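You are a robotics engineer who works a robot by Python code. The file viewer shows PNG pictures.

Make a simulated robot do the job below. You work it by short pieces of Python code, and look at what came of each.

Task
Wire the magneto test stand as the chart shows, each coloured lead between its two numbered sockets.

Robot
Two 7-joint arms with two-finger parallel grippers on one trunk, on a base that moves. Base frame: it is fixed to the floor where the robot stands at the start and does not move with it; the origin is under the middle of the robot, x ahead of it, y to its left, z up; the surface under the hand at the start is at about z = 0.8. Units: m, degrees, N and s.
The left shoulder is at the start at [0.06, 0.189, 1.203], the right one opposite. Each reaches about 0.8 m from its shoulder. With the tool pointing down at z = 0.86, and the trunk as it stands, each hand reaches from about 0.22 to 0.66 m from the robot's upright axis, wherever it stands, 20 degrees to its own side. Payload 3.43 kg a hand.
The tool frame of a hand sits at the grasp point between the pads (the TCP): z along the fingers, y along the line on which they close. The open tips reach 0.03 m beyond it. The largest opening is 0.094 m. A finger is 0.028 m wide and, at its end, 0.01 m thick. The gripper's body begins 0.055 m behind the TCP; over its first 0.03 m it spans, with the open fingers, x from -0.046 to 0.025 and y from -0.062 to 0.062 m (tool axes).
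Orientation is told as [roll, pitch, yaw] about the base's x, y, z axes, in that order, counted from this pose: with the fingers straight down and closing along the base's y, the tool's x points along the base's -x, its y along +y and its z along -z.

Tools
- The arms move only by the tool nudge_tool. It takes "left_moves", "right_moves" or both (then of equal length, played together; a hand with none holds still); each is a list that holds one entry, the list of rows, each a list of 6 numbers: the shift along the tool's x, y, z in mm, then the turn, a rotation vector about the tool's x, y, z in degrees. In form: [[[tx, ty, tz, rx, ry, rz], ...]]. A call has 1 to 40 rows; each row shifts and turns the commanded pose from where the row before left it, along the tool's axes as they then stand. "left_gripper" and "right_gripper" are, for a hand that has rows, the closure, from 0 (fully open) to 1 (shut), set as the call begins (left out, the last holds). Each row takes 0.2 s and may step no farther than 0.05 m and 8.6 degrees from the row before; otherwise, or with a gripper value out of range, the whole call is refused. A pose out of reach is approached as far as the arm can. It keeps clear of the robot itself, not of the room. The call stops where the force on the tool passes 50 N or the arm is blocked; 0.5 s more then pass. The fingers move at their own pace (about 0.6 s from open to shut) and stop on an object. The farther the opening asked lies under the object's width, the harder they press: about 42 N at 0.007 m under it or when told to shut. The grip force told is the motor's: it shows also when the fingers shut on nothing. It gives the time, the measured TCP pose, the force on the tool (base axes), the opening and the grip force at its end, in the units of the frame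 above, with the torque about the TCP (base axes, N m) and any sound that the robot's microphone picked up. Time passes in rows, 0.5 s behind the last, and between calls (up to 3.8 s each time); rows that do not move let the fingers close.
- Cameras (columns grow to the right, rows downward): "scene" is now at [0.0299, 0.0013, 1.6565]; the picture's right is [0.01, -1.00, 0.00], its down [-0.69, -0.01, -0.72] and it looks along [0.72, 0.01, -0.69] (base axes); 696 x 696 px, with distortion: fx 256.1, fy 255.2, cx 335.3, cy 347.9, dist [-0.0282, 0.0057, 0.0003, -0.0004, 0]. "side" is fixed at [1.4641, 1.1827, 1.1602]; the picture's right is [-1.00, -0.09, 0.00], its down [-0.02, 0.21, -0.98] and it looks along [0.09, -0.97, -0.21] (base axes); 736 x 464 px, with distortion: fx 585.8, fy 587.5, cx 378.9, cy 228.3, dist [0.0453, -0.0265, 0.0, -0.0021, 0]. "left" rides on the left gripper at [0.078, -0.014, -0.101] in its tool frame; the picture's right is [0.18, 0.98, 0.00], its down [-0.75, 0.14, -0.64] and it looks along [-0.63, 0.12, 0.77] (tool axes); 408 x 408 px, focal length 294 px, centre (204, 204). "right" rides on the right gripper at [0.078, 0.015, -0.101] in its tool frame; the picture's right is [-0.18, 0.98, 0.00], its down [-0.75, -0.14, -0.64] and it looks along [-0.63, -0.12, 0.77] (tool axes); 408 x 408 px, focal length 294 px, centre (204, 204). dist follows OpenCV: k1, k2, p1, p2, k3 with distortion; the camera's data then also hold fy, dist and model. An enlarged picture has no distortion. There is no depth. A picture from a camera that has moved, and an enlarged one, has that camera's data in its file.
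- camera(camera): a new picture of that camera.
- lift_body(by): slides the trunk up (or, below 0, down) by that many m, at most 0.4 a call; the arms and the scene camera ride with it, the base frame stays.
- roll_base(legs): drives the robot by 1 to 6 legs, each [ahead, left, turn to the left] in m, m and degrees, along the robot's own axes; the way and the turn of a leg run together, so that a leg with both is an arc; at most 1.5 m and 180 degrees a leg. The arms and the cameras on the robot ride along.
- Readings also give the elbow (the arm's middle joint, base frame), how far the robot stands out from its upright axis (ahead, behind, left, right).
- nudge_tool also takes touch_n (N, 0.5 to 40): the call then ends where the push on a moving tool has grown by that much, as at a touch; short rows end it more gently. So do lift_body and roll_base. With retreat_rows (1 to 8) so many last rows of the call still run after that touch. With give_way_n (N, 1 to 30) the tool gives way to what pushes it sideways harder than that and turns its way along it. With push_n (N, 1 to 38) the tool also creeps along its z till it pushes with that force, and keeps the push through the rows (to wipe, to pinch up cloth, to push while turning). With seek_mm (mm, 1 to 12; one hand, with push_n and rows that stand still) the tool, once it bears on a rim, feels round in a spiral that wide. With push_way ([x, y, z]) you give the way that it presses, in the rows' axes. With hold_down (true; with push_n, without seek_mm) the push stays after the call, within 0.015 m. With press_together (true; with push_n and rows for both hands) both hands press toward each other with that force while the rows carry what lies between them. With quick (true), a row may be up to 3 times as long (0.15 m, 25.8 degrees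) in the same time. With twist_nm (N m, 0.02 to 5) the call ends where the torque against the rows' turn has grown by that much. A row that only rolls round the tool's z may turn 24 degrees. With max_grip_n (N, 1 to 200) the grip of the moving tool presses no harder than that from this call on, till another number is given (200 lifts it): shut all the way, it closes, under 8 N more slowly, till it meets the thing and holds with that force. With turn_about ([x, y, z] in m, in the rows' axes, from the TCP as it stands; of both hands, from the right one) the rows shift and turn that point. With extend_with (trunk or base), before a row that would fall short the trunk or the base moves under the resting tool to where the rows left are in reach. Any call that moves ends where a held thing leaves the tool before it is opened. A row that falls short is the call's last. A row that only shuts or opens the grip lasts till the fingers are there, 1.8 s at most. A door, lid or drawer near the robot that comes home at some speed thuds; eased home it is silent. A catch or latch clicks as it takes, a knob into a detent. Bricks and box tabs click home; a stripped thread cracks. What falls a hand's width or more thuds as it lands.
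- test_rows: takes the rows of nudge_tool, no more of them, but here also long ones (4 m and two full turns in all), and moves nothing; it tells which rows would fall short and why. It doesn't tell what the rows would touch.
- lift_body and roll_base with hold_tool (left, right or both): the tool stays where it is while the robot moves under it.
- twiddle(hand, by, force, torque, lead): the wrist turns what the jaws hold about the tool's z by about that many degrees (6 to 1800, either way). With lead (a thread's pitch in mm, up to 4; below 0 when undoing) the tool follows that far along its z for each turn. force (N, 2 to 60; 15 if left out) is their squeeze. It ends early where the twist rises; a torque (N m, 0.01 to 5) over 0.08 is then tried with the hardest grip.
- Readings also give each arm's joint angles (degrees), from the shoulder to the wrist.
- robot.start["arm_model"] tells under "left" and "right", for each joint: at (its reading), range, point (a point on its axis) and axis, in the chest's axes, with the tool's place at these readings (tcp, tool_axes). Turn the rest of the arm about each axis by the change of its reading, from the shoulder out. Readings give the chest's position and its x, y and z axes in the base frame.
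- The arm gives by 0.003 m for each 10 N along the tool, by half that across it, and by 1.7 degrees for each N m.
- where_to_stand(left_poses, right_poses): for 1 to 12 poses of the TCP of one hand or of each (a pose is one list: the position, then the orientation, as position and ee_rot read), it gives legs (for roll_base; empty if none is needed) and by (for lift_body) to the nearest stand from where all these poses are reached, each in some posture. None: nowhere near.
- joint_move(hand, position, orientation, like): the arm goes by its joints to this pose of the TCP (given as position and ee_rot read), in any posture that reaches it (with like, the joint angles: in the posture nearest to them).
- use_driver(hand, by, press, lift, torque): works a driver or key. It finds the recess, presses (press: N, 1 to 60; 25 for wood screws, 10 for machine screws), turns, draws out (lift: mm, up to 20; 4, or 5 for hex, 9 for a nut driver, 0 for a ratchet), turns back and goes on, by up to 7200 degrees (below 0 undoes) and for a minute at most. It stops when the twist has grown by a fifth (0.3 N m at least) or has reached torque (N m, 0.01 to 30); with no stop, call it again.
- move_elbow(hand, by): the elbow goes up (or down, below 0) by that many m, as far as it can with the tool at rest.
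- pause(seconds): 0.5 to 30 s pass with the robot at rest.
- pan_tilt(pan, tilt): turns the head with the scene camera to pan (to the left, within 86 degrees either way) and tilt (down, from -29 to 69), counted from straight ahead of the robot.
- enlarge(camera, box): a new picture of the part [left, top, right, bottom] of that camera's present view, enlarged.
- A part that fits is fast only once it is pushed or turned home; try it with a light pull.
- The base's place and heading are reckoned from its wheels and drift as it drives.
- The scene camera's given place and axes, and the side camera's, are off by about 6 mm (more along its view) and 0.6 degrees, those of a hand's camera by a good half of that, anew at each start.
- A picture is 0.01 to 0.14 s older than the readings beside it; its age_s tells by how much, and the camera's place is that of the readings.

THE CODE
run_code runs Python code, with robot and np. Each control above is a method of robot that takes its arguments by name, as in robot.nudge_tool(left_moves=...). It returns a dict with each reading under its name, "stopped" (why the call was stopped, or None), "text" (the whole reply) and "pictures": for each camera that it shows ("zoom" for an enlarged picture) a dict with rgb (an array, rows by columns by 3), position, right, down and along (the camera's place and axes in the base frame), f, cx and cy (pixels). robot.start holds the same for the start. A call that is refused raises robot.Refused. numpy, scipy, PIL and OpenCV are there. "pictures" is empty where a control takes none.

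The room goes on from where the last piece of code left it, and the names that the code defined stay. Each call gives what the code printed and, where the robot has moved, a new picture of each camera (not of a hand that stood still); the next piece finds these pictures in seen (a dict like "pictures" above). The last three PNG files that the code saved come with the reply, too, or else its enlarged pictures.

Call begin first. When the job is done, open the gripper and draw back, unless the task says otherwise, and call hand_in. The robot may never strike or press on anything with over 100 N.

Request:
begin()

```text
The code runs in /workdir/runs/start0.
time_s: 0.0
left_position: [0.494, 0.189, 0.9398]
left_ee_rot: [0.0, 0.1, 0.1]
left_ft_force: [0.6, -0.1, -0.4]
left_ft_torque: [-0.04, 0.03, 0.0]
left_width: 0.094
left_gripper_force: 0.1
left_joint angles: [0.0, 42.4, 20.3, 86.8, 0.0, 30.4, 0.0]
left_elbow: [0.3242, 0.1875, 1.361]
right_position: [0.395, -0.1228, 1.0036]
right_ee_rot: [0.0, 0.1, 0.0]
right_ft_force: [-0.2, -0.4, -0.6]
right_ft_torque: [0.01, -0.01, -0.02]
right_width: 0.0937
right_gripper_force: 0.1
right_joint angles: [-11.2, 25.5, 15.7, 115.2, 0.0, 23.6, 11.2]
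right_elbow: [0.2565, -0.1513, 1.4442]
trunk travel left (down, up): [-0.775, 0.215]
robot x, y, heading: [0.0025, -0.0035, -0.0]
stands out: [0.539, 0.23, 0.255, 0.266]
chest position: [0.0039, 0.0003, 1.2025]
chest axes: [[1.0, 0.0, -0.002], [0.0, 1.0, -0.0002], [0.002, 0.0002, 1.0]]
head pan, tilt: [0.6, 43.6]
at 0 s; pictures: scene, right, left, side
```

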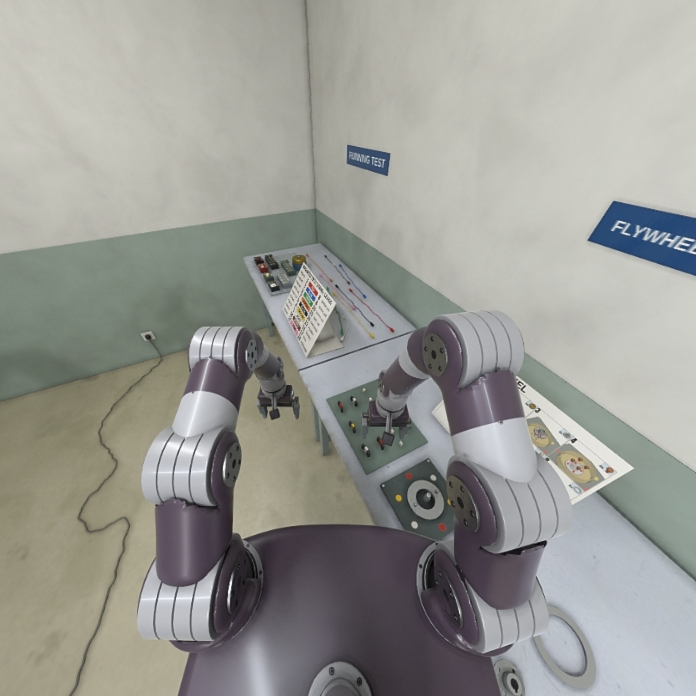

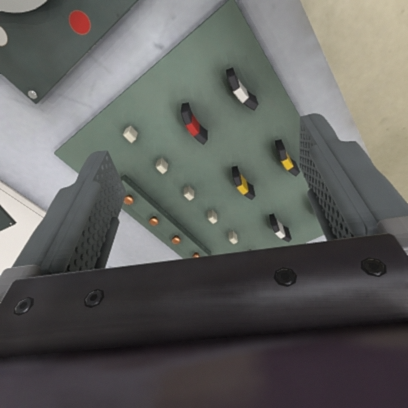

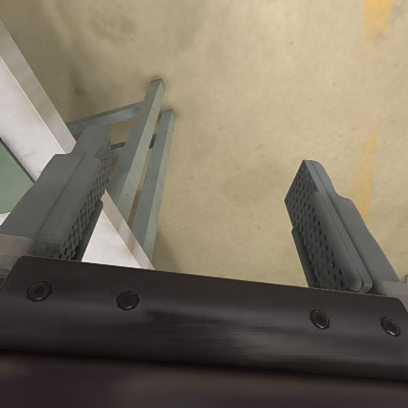

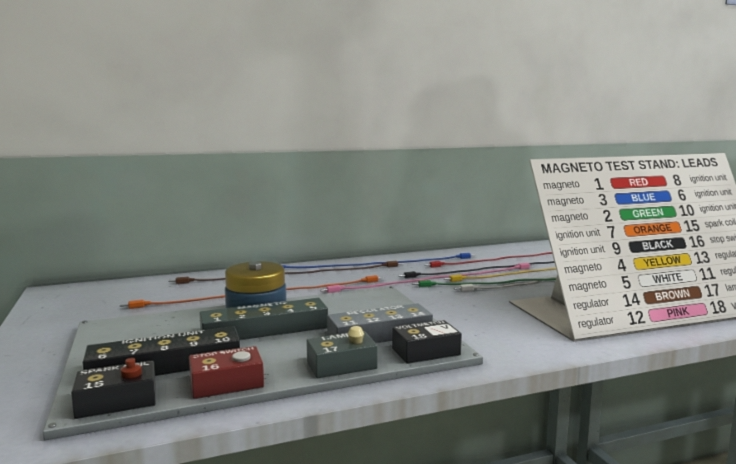

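```python
import json
print(robot.start.keys())
print(robot.start['arm_model'])
r=robot.enlarge(camera='side',box=[510,140,736,350])
r=robot.enlarge(camera='side',box=[30,230,490,450])
r=robot.enlarge(camera='scene',box=[230,230,410,380])
```

```text
dict_keys(['stopped', 'text', 'time_s', 'left_position', 'left_ee_rot', 'left_ft_force', 'left_ft_torque', 'left_width', 'left_gripper_force', 'left_joint angles', 'left_elbow', 'right_position', 'right_ee_rot', 'right_ft_force', 'right_ft_torque', 'right_width', 'right_gripper_force', 'right_joint angles', 'right_elbow', 'trunk travel left (down, up)', 'robot x, y, heading', 'stands out', 'chest position', 'chest axes', 'head pan, tilt', 'pictures', 'arm_model'])
{'left': {'at': [0.0, 42.39, 20.31, 86.8, 0.0, 30.43, 0.0], 'range': [[-129.0, 129.0], [-18.0, 155.0], [-26.0, 95.0], [2.0, 147.0], [-164.0, 164.0], [-115.0, 55.0], [-172.0, 172.0]], 'point': [[0.0578, 0.1886, -0.0994], [0.0576, 0.1886, 0.0006], [0.1644, 0.1886, 0.118], [0.3213, 0.1886, 0.1603], [0.3953, 0.1886, 0.1035], [0.4889, 0.1886, -0.0548], [0.4891, 0.1886, -0.1248]], 'axis': [[-0.002, -0.0002, 1.0], [0.0, 1.0, 0.0002], [0.0, 1.0, 0.0002], [0.0, 1.0, 0.0002], [-0.5092, -0.0002, 0.8606], [0.0, 1.0, 0.0002], [-0.0031, -0.0002, 1.0]], 'slides': [False, False, False, False, False, False, False], 'tcp': [0.4896, 0.1886, -0.2598], 'tool_axes': [[-1.0, 0.0, -0.0031], [0.0, 1.0, 0.0002], [0.0031, 0.0002, -1.0]]}, 'right': {'at': [-11.22, 25.53, 15.68, 115.15, -0.03, 23.59, 11.24], 'range': [[-129.0, 129.0], [-18.0, 155.0], [-26.0, 95.0], [2.0, 147.0], [-164.0, 164.0], [-115.0, 55.0], [-172.0, 172.0]], 'point': [[0.0578, -0.1891, -0.0995], [0.0576, -0.1891, 0.0005], [0.1245, -0.1758, 0.1439], [0.2525, -0.1504, 0.2407], [0.3178, -0.1374, 0.1755], [0.3905, -0.123, 0.0071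], [0.3907, -0.123, -0.0629]], 'axis': [[0.002, 0.0002, -1.0], [-0.1946, 0.9809, -0.0002], [-0.1946, 0.9809, -0.0002], [-0.1946, 0.9809, -0.0002], [0.3951, 0.0782, -0.9153], [-0.195, 0.9808, -0.0004], [0.0029, 0.0002, -1.0]], 'slides': [False, False, False, False, False, False, False], 'tcp': [0.3911, -0.123, -0.1979], 'tool_axes': [[-1.0, 0.0, -0.0029], [0.0, 1.0, 0.0002], [0.0029, 0.0002, -1.0]]}}
at 0 s; pictures: 002_zoom.png, 003_zoom.png, 004_zoom.png
```

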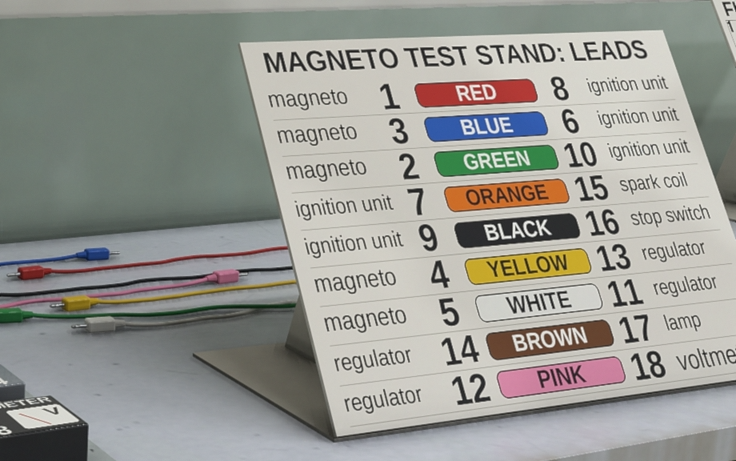

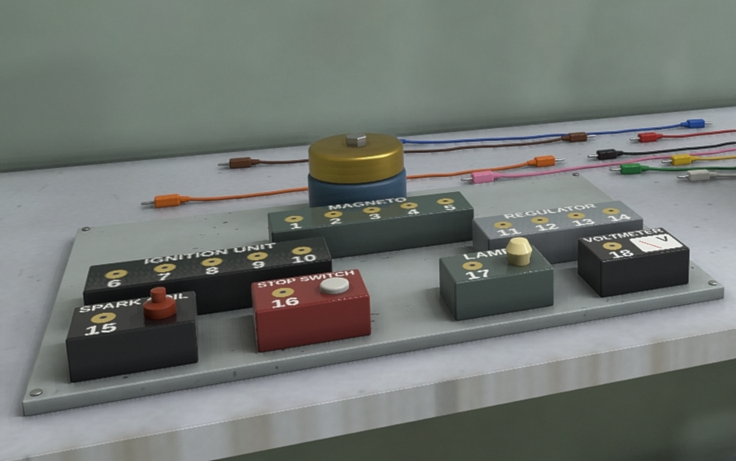

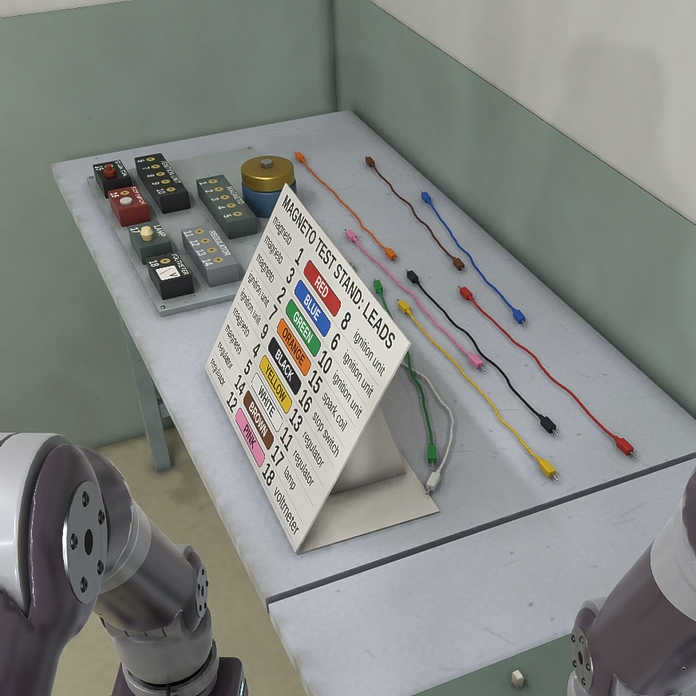

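```python
import cv2, numpy as np
from scipy.spatial.transform import Rotation as Rot
from PIL import Image
np.set_printoptions(precision=4,suppress=True,linewidth=150)
P0=robot.start['pictures']
for k,v in P0.items(): print(k,{a:(b if a!='rgb' else b.shape) for a,b in v.items()})
def ray(p,u,v):
    f=p['f']; fy=p.get('fy',f)
    if p.get('dist') is not None:
        K=np.array([[f,0,p['cx']],[0,fy,p['cy']],[0,0,1.]])
        x,y=cv2.undistortPoints(np.array([[[u,v]]],float),K,np.array(p['dist'],float))[0,0]
    else:
        x,y=(u-p['cx'])/f,(v-p['cy'])/fy
    d=x*np.array(p['right'])+y*np.array(p['down'])+np.array(p['along'])
    return np.array(p['position'],float),d/np.linalg.norm(d)
def onz(p,u,v,z):
    o,d=ray(p,u,v); return o+d*(z-o[2])/d[2]
def proj(p,X):
    X=np.array(X,float)-np.array(p['position'])
    c=np.array([X@np.array(p['right']),X@np.array(p['down']),X@np.array(p['along'])])
    f=p['f']; fy=p.get('fy',f)
    if p.get('dist') is not None:
        K=np.array([[f,0,p['cx']],[0,fy,p['cy']],[0,0,1.]])
        return cv2.projectPoints(c[None],np.zeros(3),np.zeros(3),K,np.array(p['dist'],float))[0][0,0]
    return np.array([p['cx']+f*c[0]/c[2],p['cy']+fy*c[1]/c[2]])
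def tri(obs):
    A=np.zeros((3,3));b=np.zeros(3);rs=[]
    for p,u,v in obs:
        o,d=ray(p,u,v);M=np.eye(3)-np.outer(d,d);A+=M;b+=M@o;rs.append((o,M))
    X=np.linalg.solve(A,b)
    return X,[round(float(np.linalg.norm(M@(X-o))),4) for o,M in rs]
z=r['pictures']['zoom']; print({a:(b if a!='rgb' else b.shape) for a,b in z.items()})
S=P0['side']
print('corner front-left',tri([(z,52,163),(S,0,460)]))
print('magneto top',tri([(z,266,162),(S,256,266)]))
print('plate corner near',tri([(z,162,311),(S,482,360)]))
print('chart corner',tri([(z,298,552),(S,736,312)]))
print('back-left',tri([(z,349,111),(S,27,288)]))
for n,uv in dict(fl=(52,163),bl=(349,111),fr=(268,601),br=(696,463),plate=(162,311),plate2=(88,177),red=(625,447),orange=(300,157),white=(432,482),blue=(427,198)).items(): print(n,onz(z,*uv,0.8))
```

```text
scene {'position': array([0.0299, 0.0013, 1.6565]), 'right': array([ 0.0109, -0.9999,  0.0002]), 'down': array([-0.6905, -0.0077, -0.7233]), 'along': array([ 0.7232,  0.0078, -0.6906]), 'f': 256.1, 'cx': 335.3, 'cy': 347.9, 'fy': 255.2, 'dist': array([-0.0282,  0.0057,  0.0003, -0.0004,  0.    ]), 'model': 'radial', 'age_s': 0.113, 'rgb': (696, 696, 3)}
right {'position': array([ 0.3192, -0.1082,  1.1037]), 'right': array([0.1855, 0.9826, 0.0007]), 'down': array([ 0.7543, -0.1429,  0.6408]), 'along': array([ 0.6298, -0.1183, -0.7676]), 'f': 294.3, 'cx': 204.0, 'cy': 204.0, 'age_s': 0.122, 'rgb': (408, 408, 3)}
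left {'position': array([0.4157, 0.1744, 1.0404]), 'right': array([-0.1829,  0.9831, -0.0012]), 'down': array([0.7544, 0.1411, 0.6411]), 'along': array([ 0.6304,  0.1163, -0.7675]), 'f': 294.3, 'cx': 204.0, 'cy': 204.0, 'age_s': 0.103, 'rgb': (408, 408, 3)}
side {'position': array([1.4641, 1.1827, 1.1602]), 'right': array([-0.9955, -0.0947,  0.    ]), 'down': array([-0.0202,  0.2119, -0.9771]), 'along': array([ 0.0925, -0.9727, -0.2128]), 'f': 585.8, 'cx': 378.9, 'cy': 228.3, 'fy': 587.5, 'dist': array([ 0.0453, -0.0265,  0.    , -0.0021,  0.    ]), 'model': 'radial', 'age_s': 0.11, 'rgb': (464, 736, 3)}
{'position': array([0.0299, 0.0013, 1.6565]), 'right': array([ 0.0109, -0.9999,  0.0002]), 'down': array([-0.6905, -0.0077, -0.7233]), 'along': array([ 0.7232,  0.0078, -0.6906]), 'f': 980.9, 'cx': 407.1, 'cy': 514.9, 'age_s': 0.113, 'rgb': (696, 696, 3)}
corner front-left (array([1.8704, 0.7123, 0.8306]), [0.0049, 0.0049])
magneto top (array([1.7528, 0.2753, 0.8932]), [0.0011, 0.0011])
plate corner near (array([1.3923, 0.4096, 0.8055]), [0.0009, 0.0009])
chart corner (array([0.9086, 0.1369, 0.7773]), [0.0225, 0.0225])
back-left (array([2.2413, 0.1551, 0.7991]), [0.0049, 0.0049])
fl [1.9507 0.7413 0.8   ]
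bl [2.2255 0.1544 0.8   ]
fr [0.7807 0.1704 0.8   ]
br [ 1.0317 -0.3746  0.8   ]
plate [1.3996 0.4123 0.8   ]
plate2 [1.8874 0.6526 0.8   ]
red [ 1.0642 -0.2846  0.8   ]
orange [1.9848 0.2417 0.8   ]
white [ 0.9896 -0.021   0.8   ]
blue [ 1.8041 -0.0174  0.8   ]
at 0 s; pictures: none, as the robot has not moved
```

```python
Sc=P0['scene']
for uv in [(300,370),(330,430),(375,525),(412,332),(696,570)]: print(onz(Sc,*uv,0.8))
for uv in [(0,402),(270,325),(150,345),(325,455),(100,520),(75,690)]: print('floor',onz(Sc,*uv,0.0))
ims=[]
for pan,tilt in [(60,45),(-60,60)]:
    robot.pan_tilt(pan=pan,tilt=tilt)
    p=robot.camera(camera='scene')['pictures']['scene']
    Image.fromarray(p['rgb']).save(f'look{pan}.png')
r=robot.pan_tilt(pan=20,tilt=43)
print(r['text'])
```

```text
[0.7825 0.1662 0.8   ]
[0.4937 0.0254 0.8   ]
[ 0.2011 -0.1093  0.8   ]
[ 1.0514 -0.3864  0.8   ]
[ 0.1049 -0.93    0.8   ]
floor [1.1183 2.65   0.    ]
floor [2.1018 0.7001 0.    ]
floor [1.7859 1.7994 0.    ]
floor [0.7482 0.076  0.    ]
floor [0.3562 1.3161 0.    ]
floor [-0.2085  1.0251 -0.    ]
time_s: 6.0
left_position: [0.494, 0.1892, 0.9399]
left_ee_rot: [0.0, 0.2, 0.1]
left_ft_force: [0.9, -0.4, -0.4]
left_ft_torque: [-0.05, 0.01, -0.01]
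left_width: 0.094
left_gripper_force: 0.0
left_joint angles: [0.0, 42.4, 20.3, 86.8, 0.0, 30.5, 0.0]
left_elbow: [0.3242, 0.1875, 1.361]
right_position: [0.3951, -0.1226, 1.0038]
right_ee_rot: [0.0, 0.1, 0.0]
right_ft_force: [0.1, 0.4, -0.5]
right_ft_torque: [-0.01, -0.02, 0.03]
right_width: 0.0937
right_gripper_force: 0.1
right_joint angles: [-11.3, 25.6, 15.6, 115.1, 0.0, 23.7, 11.3]
right_elbow: [0.2565, -0.1513, 1.4442]
trunk travel left (down, up): [-0.775, 0.215]
robot x, y, heading: [0.0025, -0.0035, -0.0]
stands out: [0.539, 0.23, 0.255, 0.266]
chest position: [0.0039, 0.0004, 1.2025]
chest axes: [[1.0, 0.0, -0.002], [0.0, 1.0, -0.0002], [0.002, 0.0002, 1.0]]
head pan, tilt: [20.0, 43.0]
at 6 s; pictures: scene, side, look60.png, look-60.png
```

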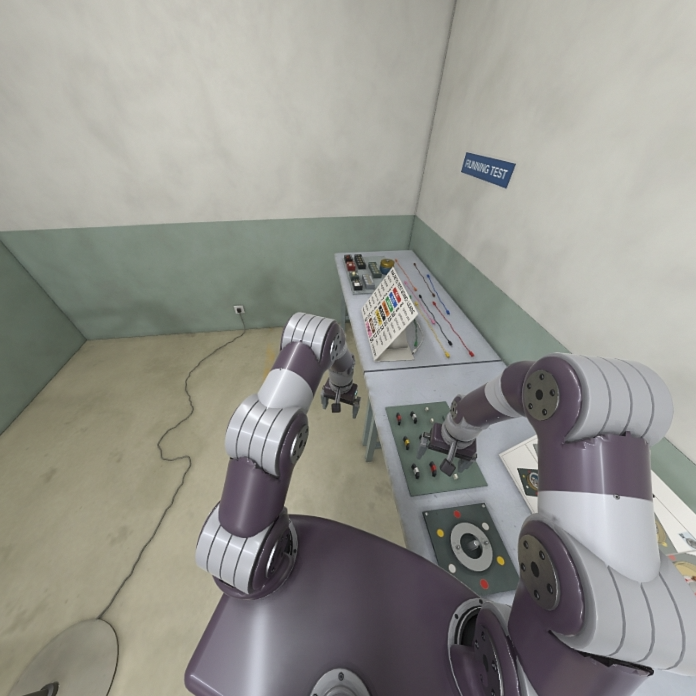

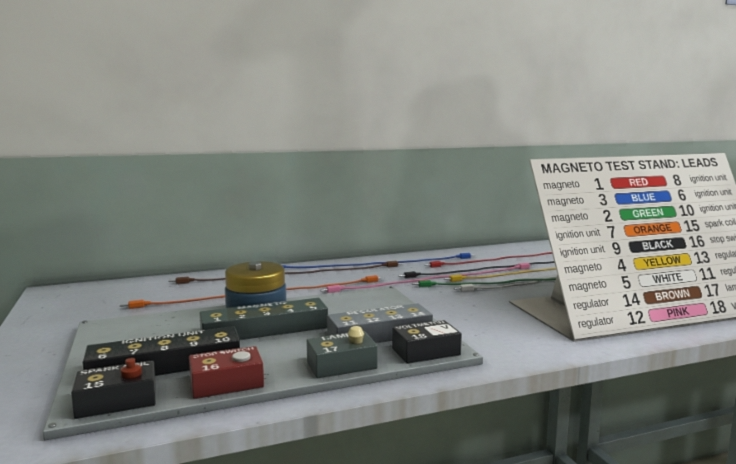

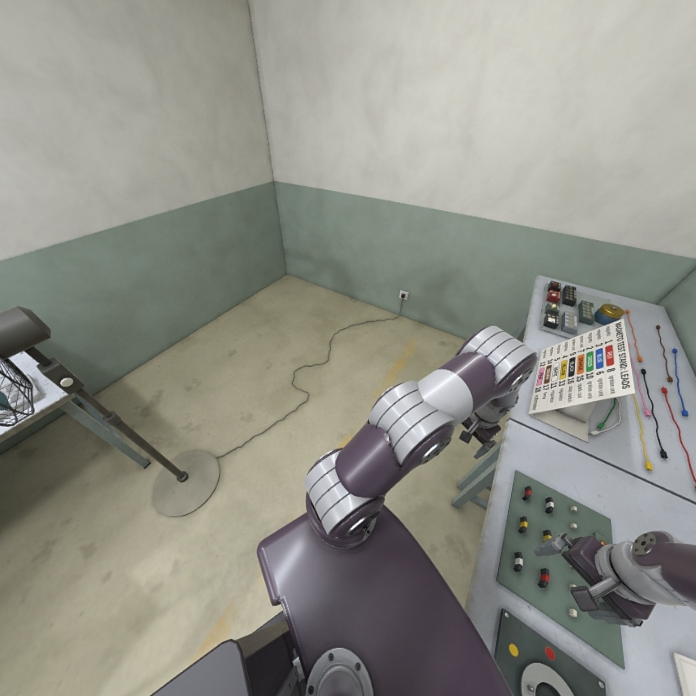

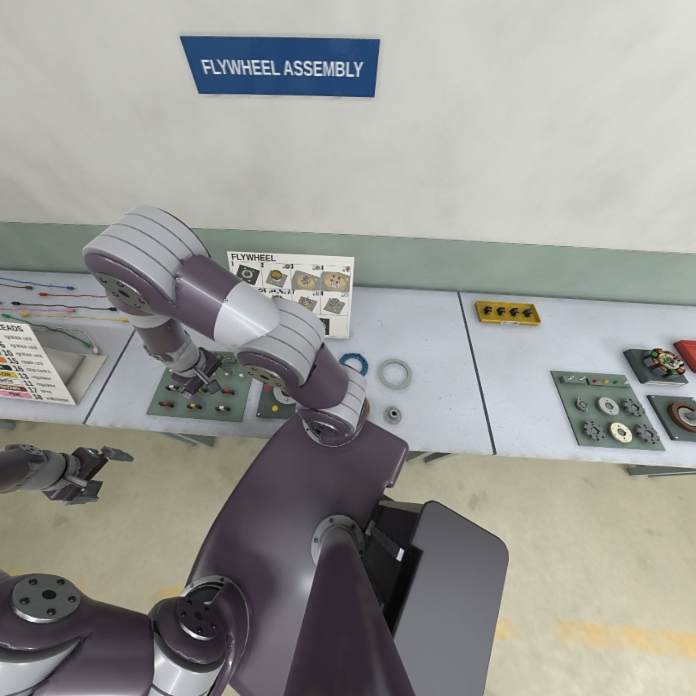

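```python
r=robot.lift_body(by=0.2); print(r['stopped'])
r=robot.roll_base(legs=[[-0.14,0.30,0],[0,0,-64.7]]); print(r['stopped'],r['robot x, y, heading'])
r=robot.pan_tilt(pan=0,tilt=50)
print(r['text'])
```

```text
None
None [-0.1404, 0.297, -66.8]
time_s: 15.4
left_position: [0.2265, -0.0811, 1.1401]
left_ee_rot: [0.0, 0.1, -66.7]
left_ft_force: [0.7, 0.0, 0.9]
left_ft_torque: [0.02, -0.03, -0.01]
left_width: 0.094
left_gripper_force: 0.1
left_joint angles: [0.0, 42.4, 20.1, 86.9, 0.0, 30.6, 0.0]
left_elbow: [0.1602, 0.0769, 1.5606]
right_position: [-0.0977, -0.1141, 1.2028]
right_ee_rot: [0.0, 0.1, -66.7]
right_ft_force: [-0.1, -0.7, -0.2]
right_ft_torque: [-0.03, -0.02, 0.02]
right_width: 0.0937
right_gripper_force: 0.0
right_joint angles: [-11.2, 25.7, 15.3, 115.4, 0.0, 23.6, 11.2]
right_elbow: [-0.1801, 0.0018, 1.6444]
trunk travel left (down, up): [-0.975, 0.015]
robot x, y, heading: [-0.1404, 0.297, -66.7]
stands out: [0.54, 0.252, 0.26, 0.266]
chest position: [-0.1397, 0.2955, 1.4022]
chest axes: [[0.3948, -0.9188, -0.002], [0.9188, 0.3948, -0.0002], [0.001, -0.0017, 1.0]]
head pan, tilt: [-0.1, 50.0]
at 15 s; pictures: scene, right, left, side
```

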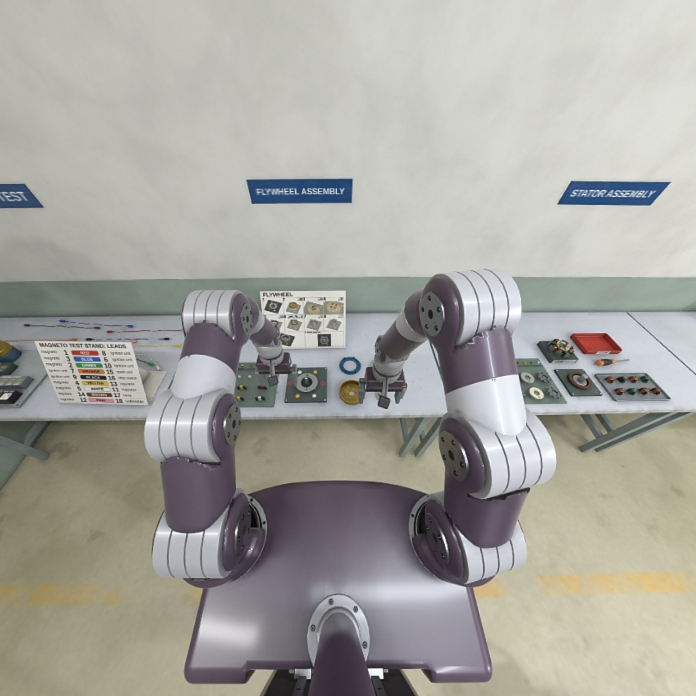

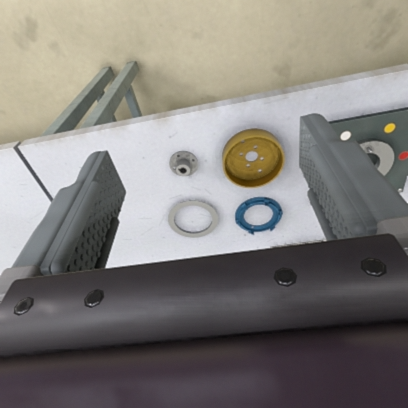

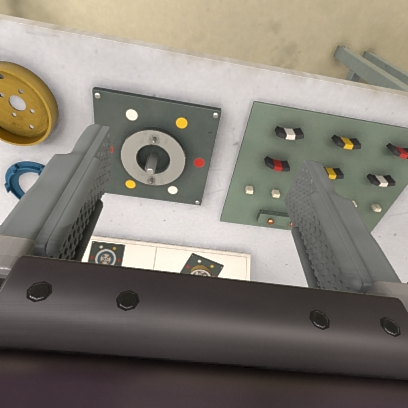

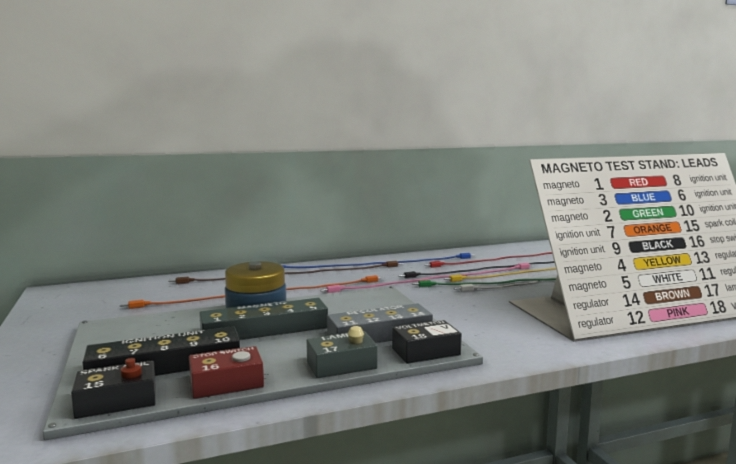

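```python
r=robot.roll_base(legs=[[0,0,1.7],[0,1.48,0]]); print(r['stopped'],r['robot x, y, heading'])
print(r['text'])
```

```text
None [1.1901, 0.9485, -63.2]
time_s: 23.2
left_position: [1.5823, 0.59, 1.1411]
left_ee_rot: [-0.2, 0.2, -63.4]
left_ft_force: [0.4, 0.6, -0.2]
left_ft_torque: [0.0, 0.01, -0.02]
left_width: 0.094
left_gripper_force: 0.0
left_joint angles: [0.0, 42.4, 20.1, 86.9, 0.1, 30.6, 0.0]
left_elbow: [1.5027, 0.7427, 1.5616]
right_position: [1.2601, 0.5377, 1.2028]
right_ee_rot: [-0.1, 0.1, -63.5]
right_ft_force: [-0.1, 0.7, 0.2]
right_ft_torque: [-0.02, 0.03, 0.0]
right_width: 0.0937
right_gripper_force: 0.2
right_joint angles: [-11.2, 25.7, 15.3, 115.4, -0.1, 23.7, 11.3]
right_elbow: [1.1701, 0.6487, 1.6456]
trunk travel left (down, up): [-0.975, 0.015]
robot x, y, heading: [1.1901, 0.9485, -63.2]
stands out: [0.54, 0.253, 0.261, 0.264]
chest position: [1.195, 0.9449, 1.4013]
chest axes: [[0.4485, -0.8938, -0.002], [0.8938, 0.4485, -0.0013], [0.0021, -0.0012, 1.0]]
head pan, tilt: [-0.1, 50.0]
at 23 s; pictures: scene, right, left, side
```

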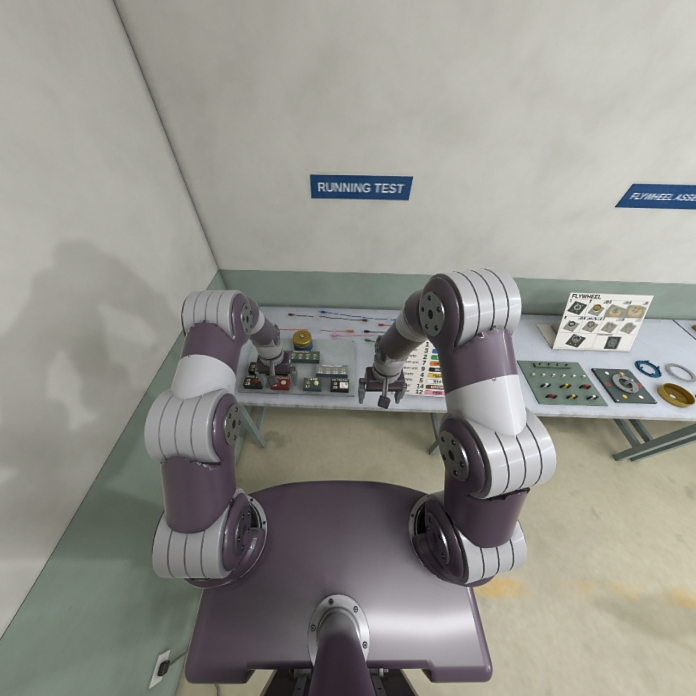

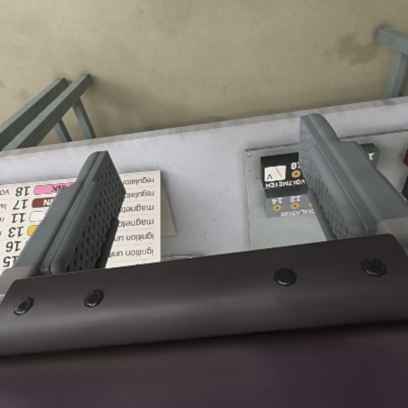

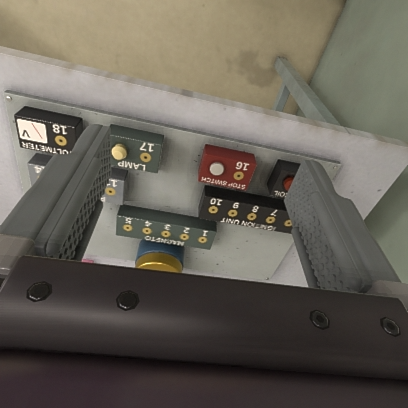

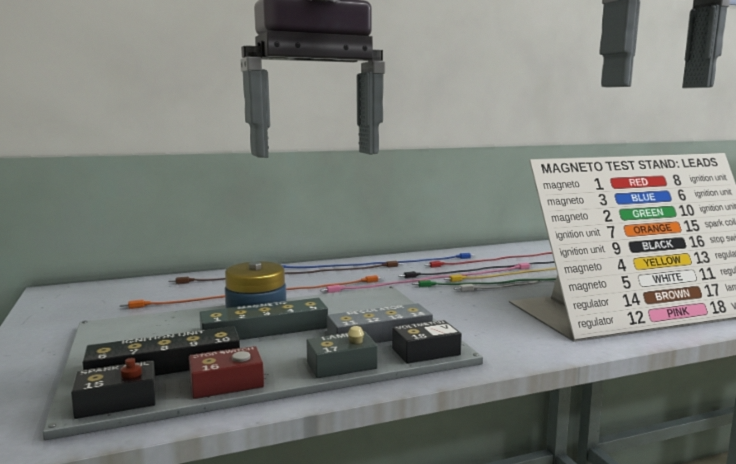

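```python
Z1=robot.enlarge(camera='scene',box=[235,290,395,410])['pictures']['zoom']
Z2=robot.enlarge(camera='side',box=[105,265,227,335])['pictures']['zoom']
Z3=robot.enlarge(camera='side',box=[380,240,502,310])['pictures']['zoom']
```

```text
at 23 s; pictures: 017_zoom.png, 018_zoom.png, 019_zoom.png
```

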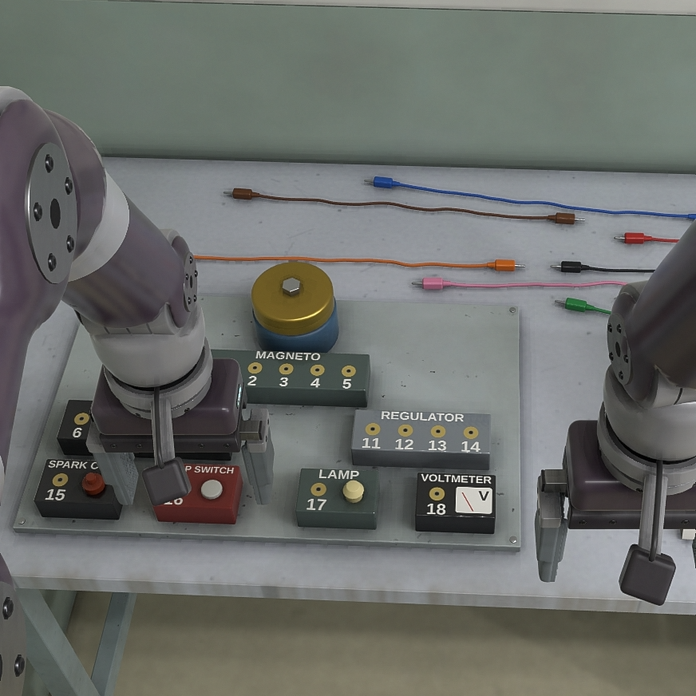

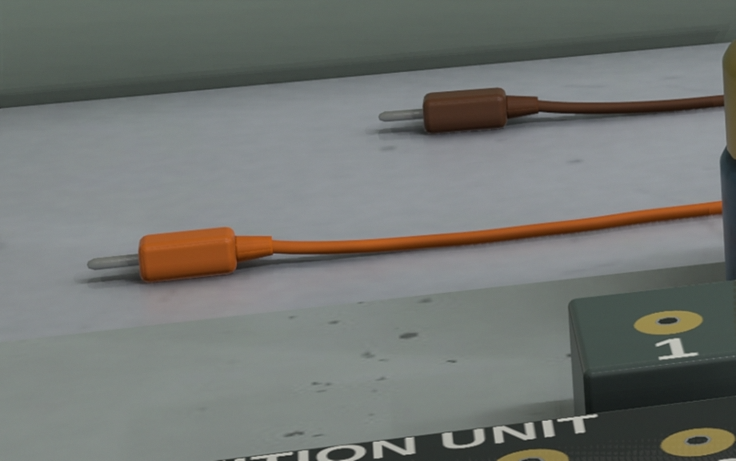

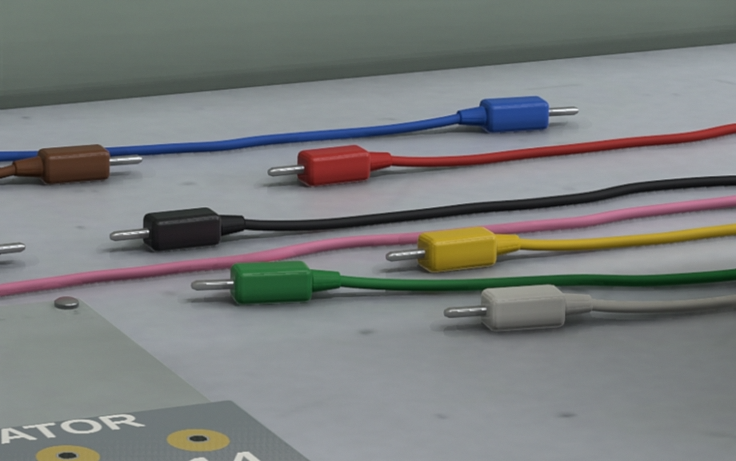

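```python
R0=np.diag([-1.,1,-1])
ST={}
def upd(r):
    for k,v in r.items():
        if k not in('pictures','text'): ST[k]=v
    return r
def e2R(e): return Rot.from_euler('xyz',e,degrees=True).as_matrix()@R0
def R2e(R): return Rot.from_matrix(R@R0.T).as_euler('xyz',degrees=True)
def pose(h): return np.array(ST[h+'_position'],float),e2R(ST[h+'_ee_rot'])
def rotv(v): return Rot.from_rotvec(np.array(v,float),degrees=True).as_matrix()
def Rz(a): return rotv([0,0,a])
def mkrows(p0,Ra,way,step=0.03,ang=7.0,n=None):
    rows=[];p,R=p0.copy(),Ra.copy()
    for (p1,R1) in way:
        rv=Rot.from_matrix(R.T@R1).as_rotvec(degrees=True)
        k=n or max(1,int(np.ceil(max(np.linalg.norm(p1-p)/step,np.linalg.norm(rv)/ang))))
        dp=(np.array(p1)-p)/k
        for i in range(k):
            rows.append([float(x) for x in list(R.T@dp*1000)+list(rv/k)])
            R=R@rotv(rv/k);p=p+dp
    return rows
upd(r)
def robotR(): return Rz(ST['robot x, y, heading'][2])
def robotP(): return np.array(list(ST['robot x, y, heading'][:2])+[0.])
def go(tg,step=0.03,ang=7.0,grip=None,**kw):
    # tg: {hand:[(p,R),...]}
    rows={h:mkrows(*pose(h),w,step,ang) for h,w in tg.items()}
    N=max(len(v) for v in rows.values())
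    for h in rows: rows[h]+= [[0.]*6]*(N-len(rows[h]))
    for s in range(0,N,40):
        a={h+'_moves':[v[s:s+40]] for h,v in rows.items()}
        if grip: a.update({h+'_gripper':g for h,g in grip.items()})
        r=upd(robot.nudge_tool(**a,**kw))
        if r['stopped']: print('STOPPED',r['stopped']);break
    return r
Rr,Pr=robotR(),robotP()
r=go({'left':[(Pr+Rr@[0.25,0.50,1.2],Rr@Rz(50)@R0)],'right':[(Pr+Rr@[0.20,-0.52,1.2],Rr@Rz(-50)@R0)]})
print(r['text'])
```

```text
time_s: 27.3
left_position: [1.7467, 0.9509, 1.2009]
left_ee_rot: [0.0, -0.5, -13.5]
left_ft_force: [0.0, -0.3, -0.4]
left_ft_torque: [0.04, 0.0, 0.02]
left_width: 0.094
left_gripper_force: 0.0
left_joint angles: [59.4, 23.4, 24.1, 104.8, 0.2, 27.3, -9.5]
left_elbow: [1.5906, 0.9633, 1.6296]
right_position: [0.8142, 0.5346, 1.1996]
right_ee_rot: [0.3, 0.2, -113.2]
right_ft_force: [1.2, 0.6, -0.2]
right_ft_torque: [0.0, -0.04, 0.02]
right_width: 0.0937
right_gripper_force: 0.1
right_joint angles: [67.5, 28.0, 16.0, 109.8, 0.3, 26.4, -17.9]
right_elbow: [0.9092, 0.6493, 1.6344]
left joints allow a turn about the tool's z of: [160.0, -180.0]
right joints allow a turn about the tool's z of: [190.0, -150.0]
trunk travel left (down, up): [-0.975, 0.015]
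robot x, y, heading: [1.1899, 0.9484, -63.2]
stands out: [0.302, 0.253, 0.552, 0.574]
chest position: [1.1901, 0.9446, 1.4025]
chest axes: [[0.4484, -0.8938, -0.0004], [0.8938, 0.4484, 0.0003], [-0.0001, -0.0005, 1.0]]
head pan, tilt: [-0.1, 50.0]
at 27 s; pictures: scene, right, left, side
```

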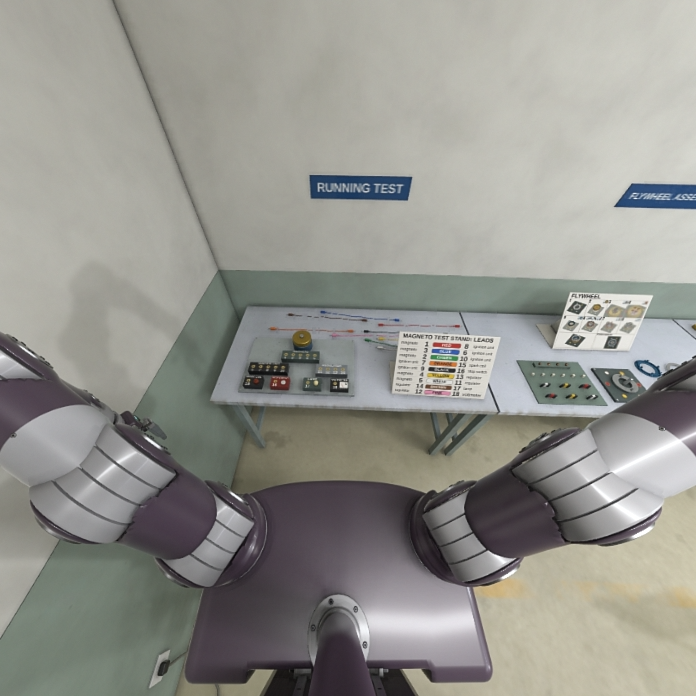

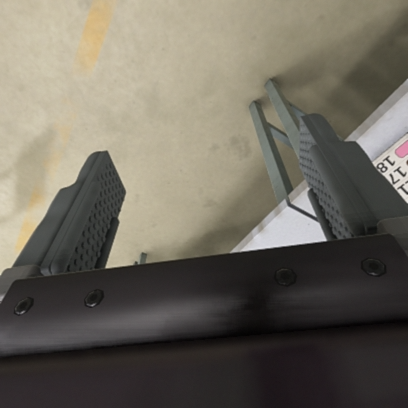

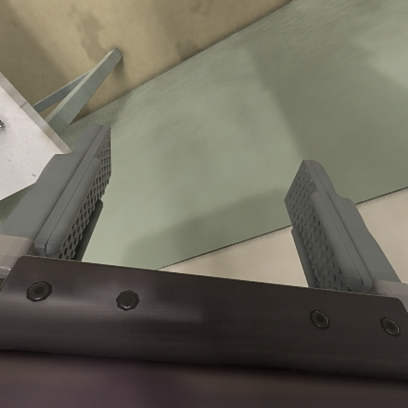

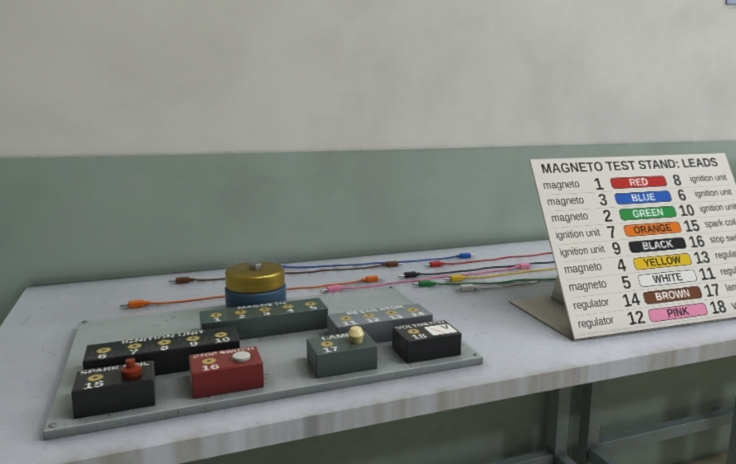

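```python
ZA=robot.enlarge(camera='scene',box=[235,290,365,420])['pictures']['zoom']
r=upd(robot.roll_base(legs=[[0.25,0,-1.5]])); print(r['stopped'],r['robot x, y, heading'],r['stands out'])
r=upd(robot.pan_tilt(pan=0,tilt=60))
```

```text
None [1.3024, 0.7186, -65.1] [0.304, 0.257, 0.553, 0.574]
at 31 s; pictures: scene, right, left, side, 022_zoom.png
```

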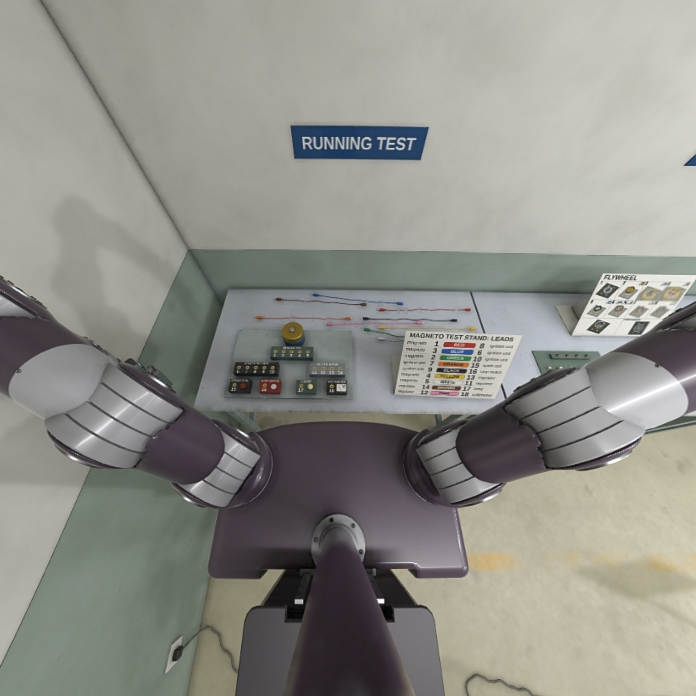

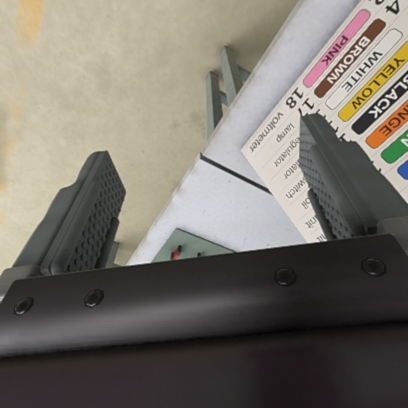

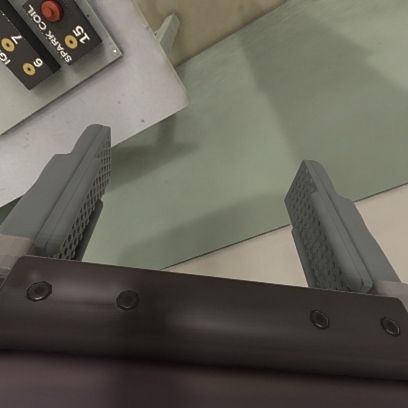

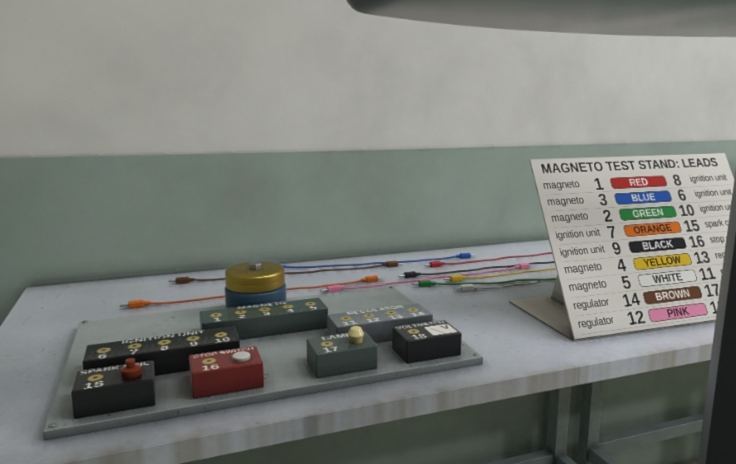

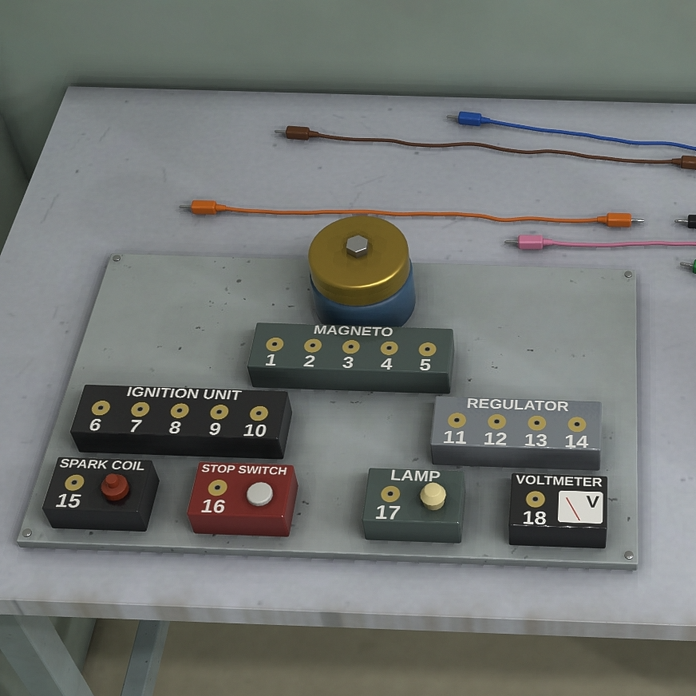

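```python
ZB=robot.enlarge(camera='scene',box=[220,280,360,420])['pictures']['zoom']
ZC=robot.enlarge(camera='scene',box=[345,270,495,420])['pictures']['zoom']
ZS1=robot.enlarge(camera='side',box=[60,280,280,420])['pictures']['zoom']
ZS2=robot.enlarge(camera='side',box=[260,270,480,410])['pictures']['zoom']
def gold(p,amin=60):
    hsv=cv2.cvtColor(p['rgb'],cv2.COLOR_RGB2HSV)
    m=((hsv[...,0]>15)&(hsv[...,0]<35)&(hsv[...,1]>80)&(hsv[...,2]>90)).astype(np.uint8)
    cs,_=cv2.findContours(m,cv2.RETR_EXTERNAL,cv2.CHAIN_APPROX_NONE)
    out=[]
    for c in cs:
        if len(c)<8: continue
        a=cv2.contourArea(c)
        if a<amin: continue
        e=cv2.fitEllipse(c); ea=np.pi*e[1][0]*e[1][1]/4
        if abs(a/ea-1)<0.08: out.append((round(e[0][0],1),round(e[0][1],1),round(e[1][0],1),round(e[1][1],1)))
    return out
for p in (ZA,ZB,ZS1,ZS2): print(gold(p))
Image.fromarray(ZB['rgb']).save('a.png');Image.fromarray(ZC['rgb']).save('b.png');Image.fromarray(np.vstack([ZS1['rgb'],ZS2['rgb']])).save('c.png')
```

```text
[(535.0, 498.8, 15.8, 18.1), (390.0, 493.5, 15.4, 18.4), (217.2, 487.3, 14.3, 18.0), (74.0, 482.2, 14.2, 19.2), (576.6, 423.8, 13.1, 16.4), (536.5, 422.6, 13.4, 16.4), (496.4, 421.3, 13.2, 16.6), (456.5, 419.8, 13.3, 16.5), (258.5, 413.0, 13.7, 17.6), (218.8, 411.6, 13.6, 17.9), (179.4, 410.2, 13.4, 17.9), (139.7, 409.0, 13.6, 17.7), (100.4, 407.5, 13.0, 18.1), (427.0, 348.9, 12.7, 16.5), (388.9, 347.6, 13.0, 16.4), (350.6, 346.4, 12.8, 16.4), (312.5, 345.2, 12.9, 17.0), (274.2, 343.8, 12.8, 16.5), (360.1, 253.8, 74.8, 102.7)]
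[(554.6, 526.6, 17.5, 18.8), (404.1, 524.6, 17.4, 19.0), (223.8, 522.3, 16.6, 19.1), (73.5, 520.3, 16.1, 20.4), (595.9, 439.6, 15.6, 16.8), (554.3, 439.3, 15.7, 17.1), (512.5, 438.7, 15.4, 17.3), (470.7, 438.3, 15.3, 17.3), (263.3, 435.7, 15.7, 18.4), (221.7, 434.9, 15.6, 18.7), (180.0, 434.4, 15.6, 18.9), (138.3, 433.9, 15.3, 18.8), (96.8, 433.2, 15.3, 19.1), (437.6, 356.6, 15.1, 17.5), (397.4, 356.2, 15.2, 17.6), (357.1, 355.6, 15.0, 17.6), (316.8, 355.3, 15.1, 17.7), (276.6, 354.6, 15.0, 17.8), (361.7, 254.1, 86.8, 109.2)]
[(124.6, 318.2, 18.3, 50.5), (491.9, 266.5, 16.9, 44.0), (150.9, 229.1, 14.8, 44.6), (250.2, 216.5, 14.4, 43.6), (346.3, 204.2, 14.3, 42.1), (439.7, 192.3, 14.2, 40.7), (530.2, 180.8, 14.2, 39.4), (514.1, 116.1, 11.3, 34.9), (594.9, 106.8, 11.9, 36.0), (673.7, 97.8, 11.1, 35.1)]
[(225.1, 243.3, 14.8, 38.4), (511.2, 202.8, 14.2, 36.4), (287.5, 159.6, 11.3, 33.7), (363.4, 150.0, 10.5, 34.0), (437.2, 140.7, 10.4, 32.7), (508.9, 131.3, 9.9, 31.8), (18.9, 129.4, 11.1, 35.6), (94.5, 120.2, 10.5, 33.9), (170.0, 111.7, 10.1, 31.8)]
at 31 s; pictures: a.png, b.png, c.png
```

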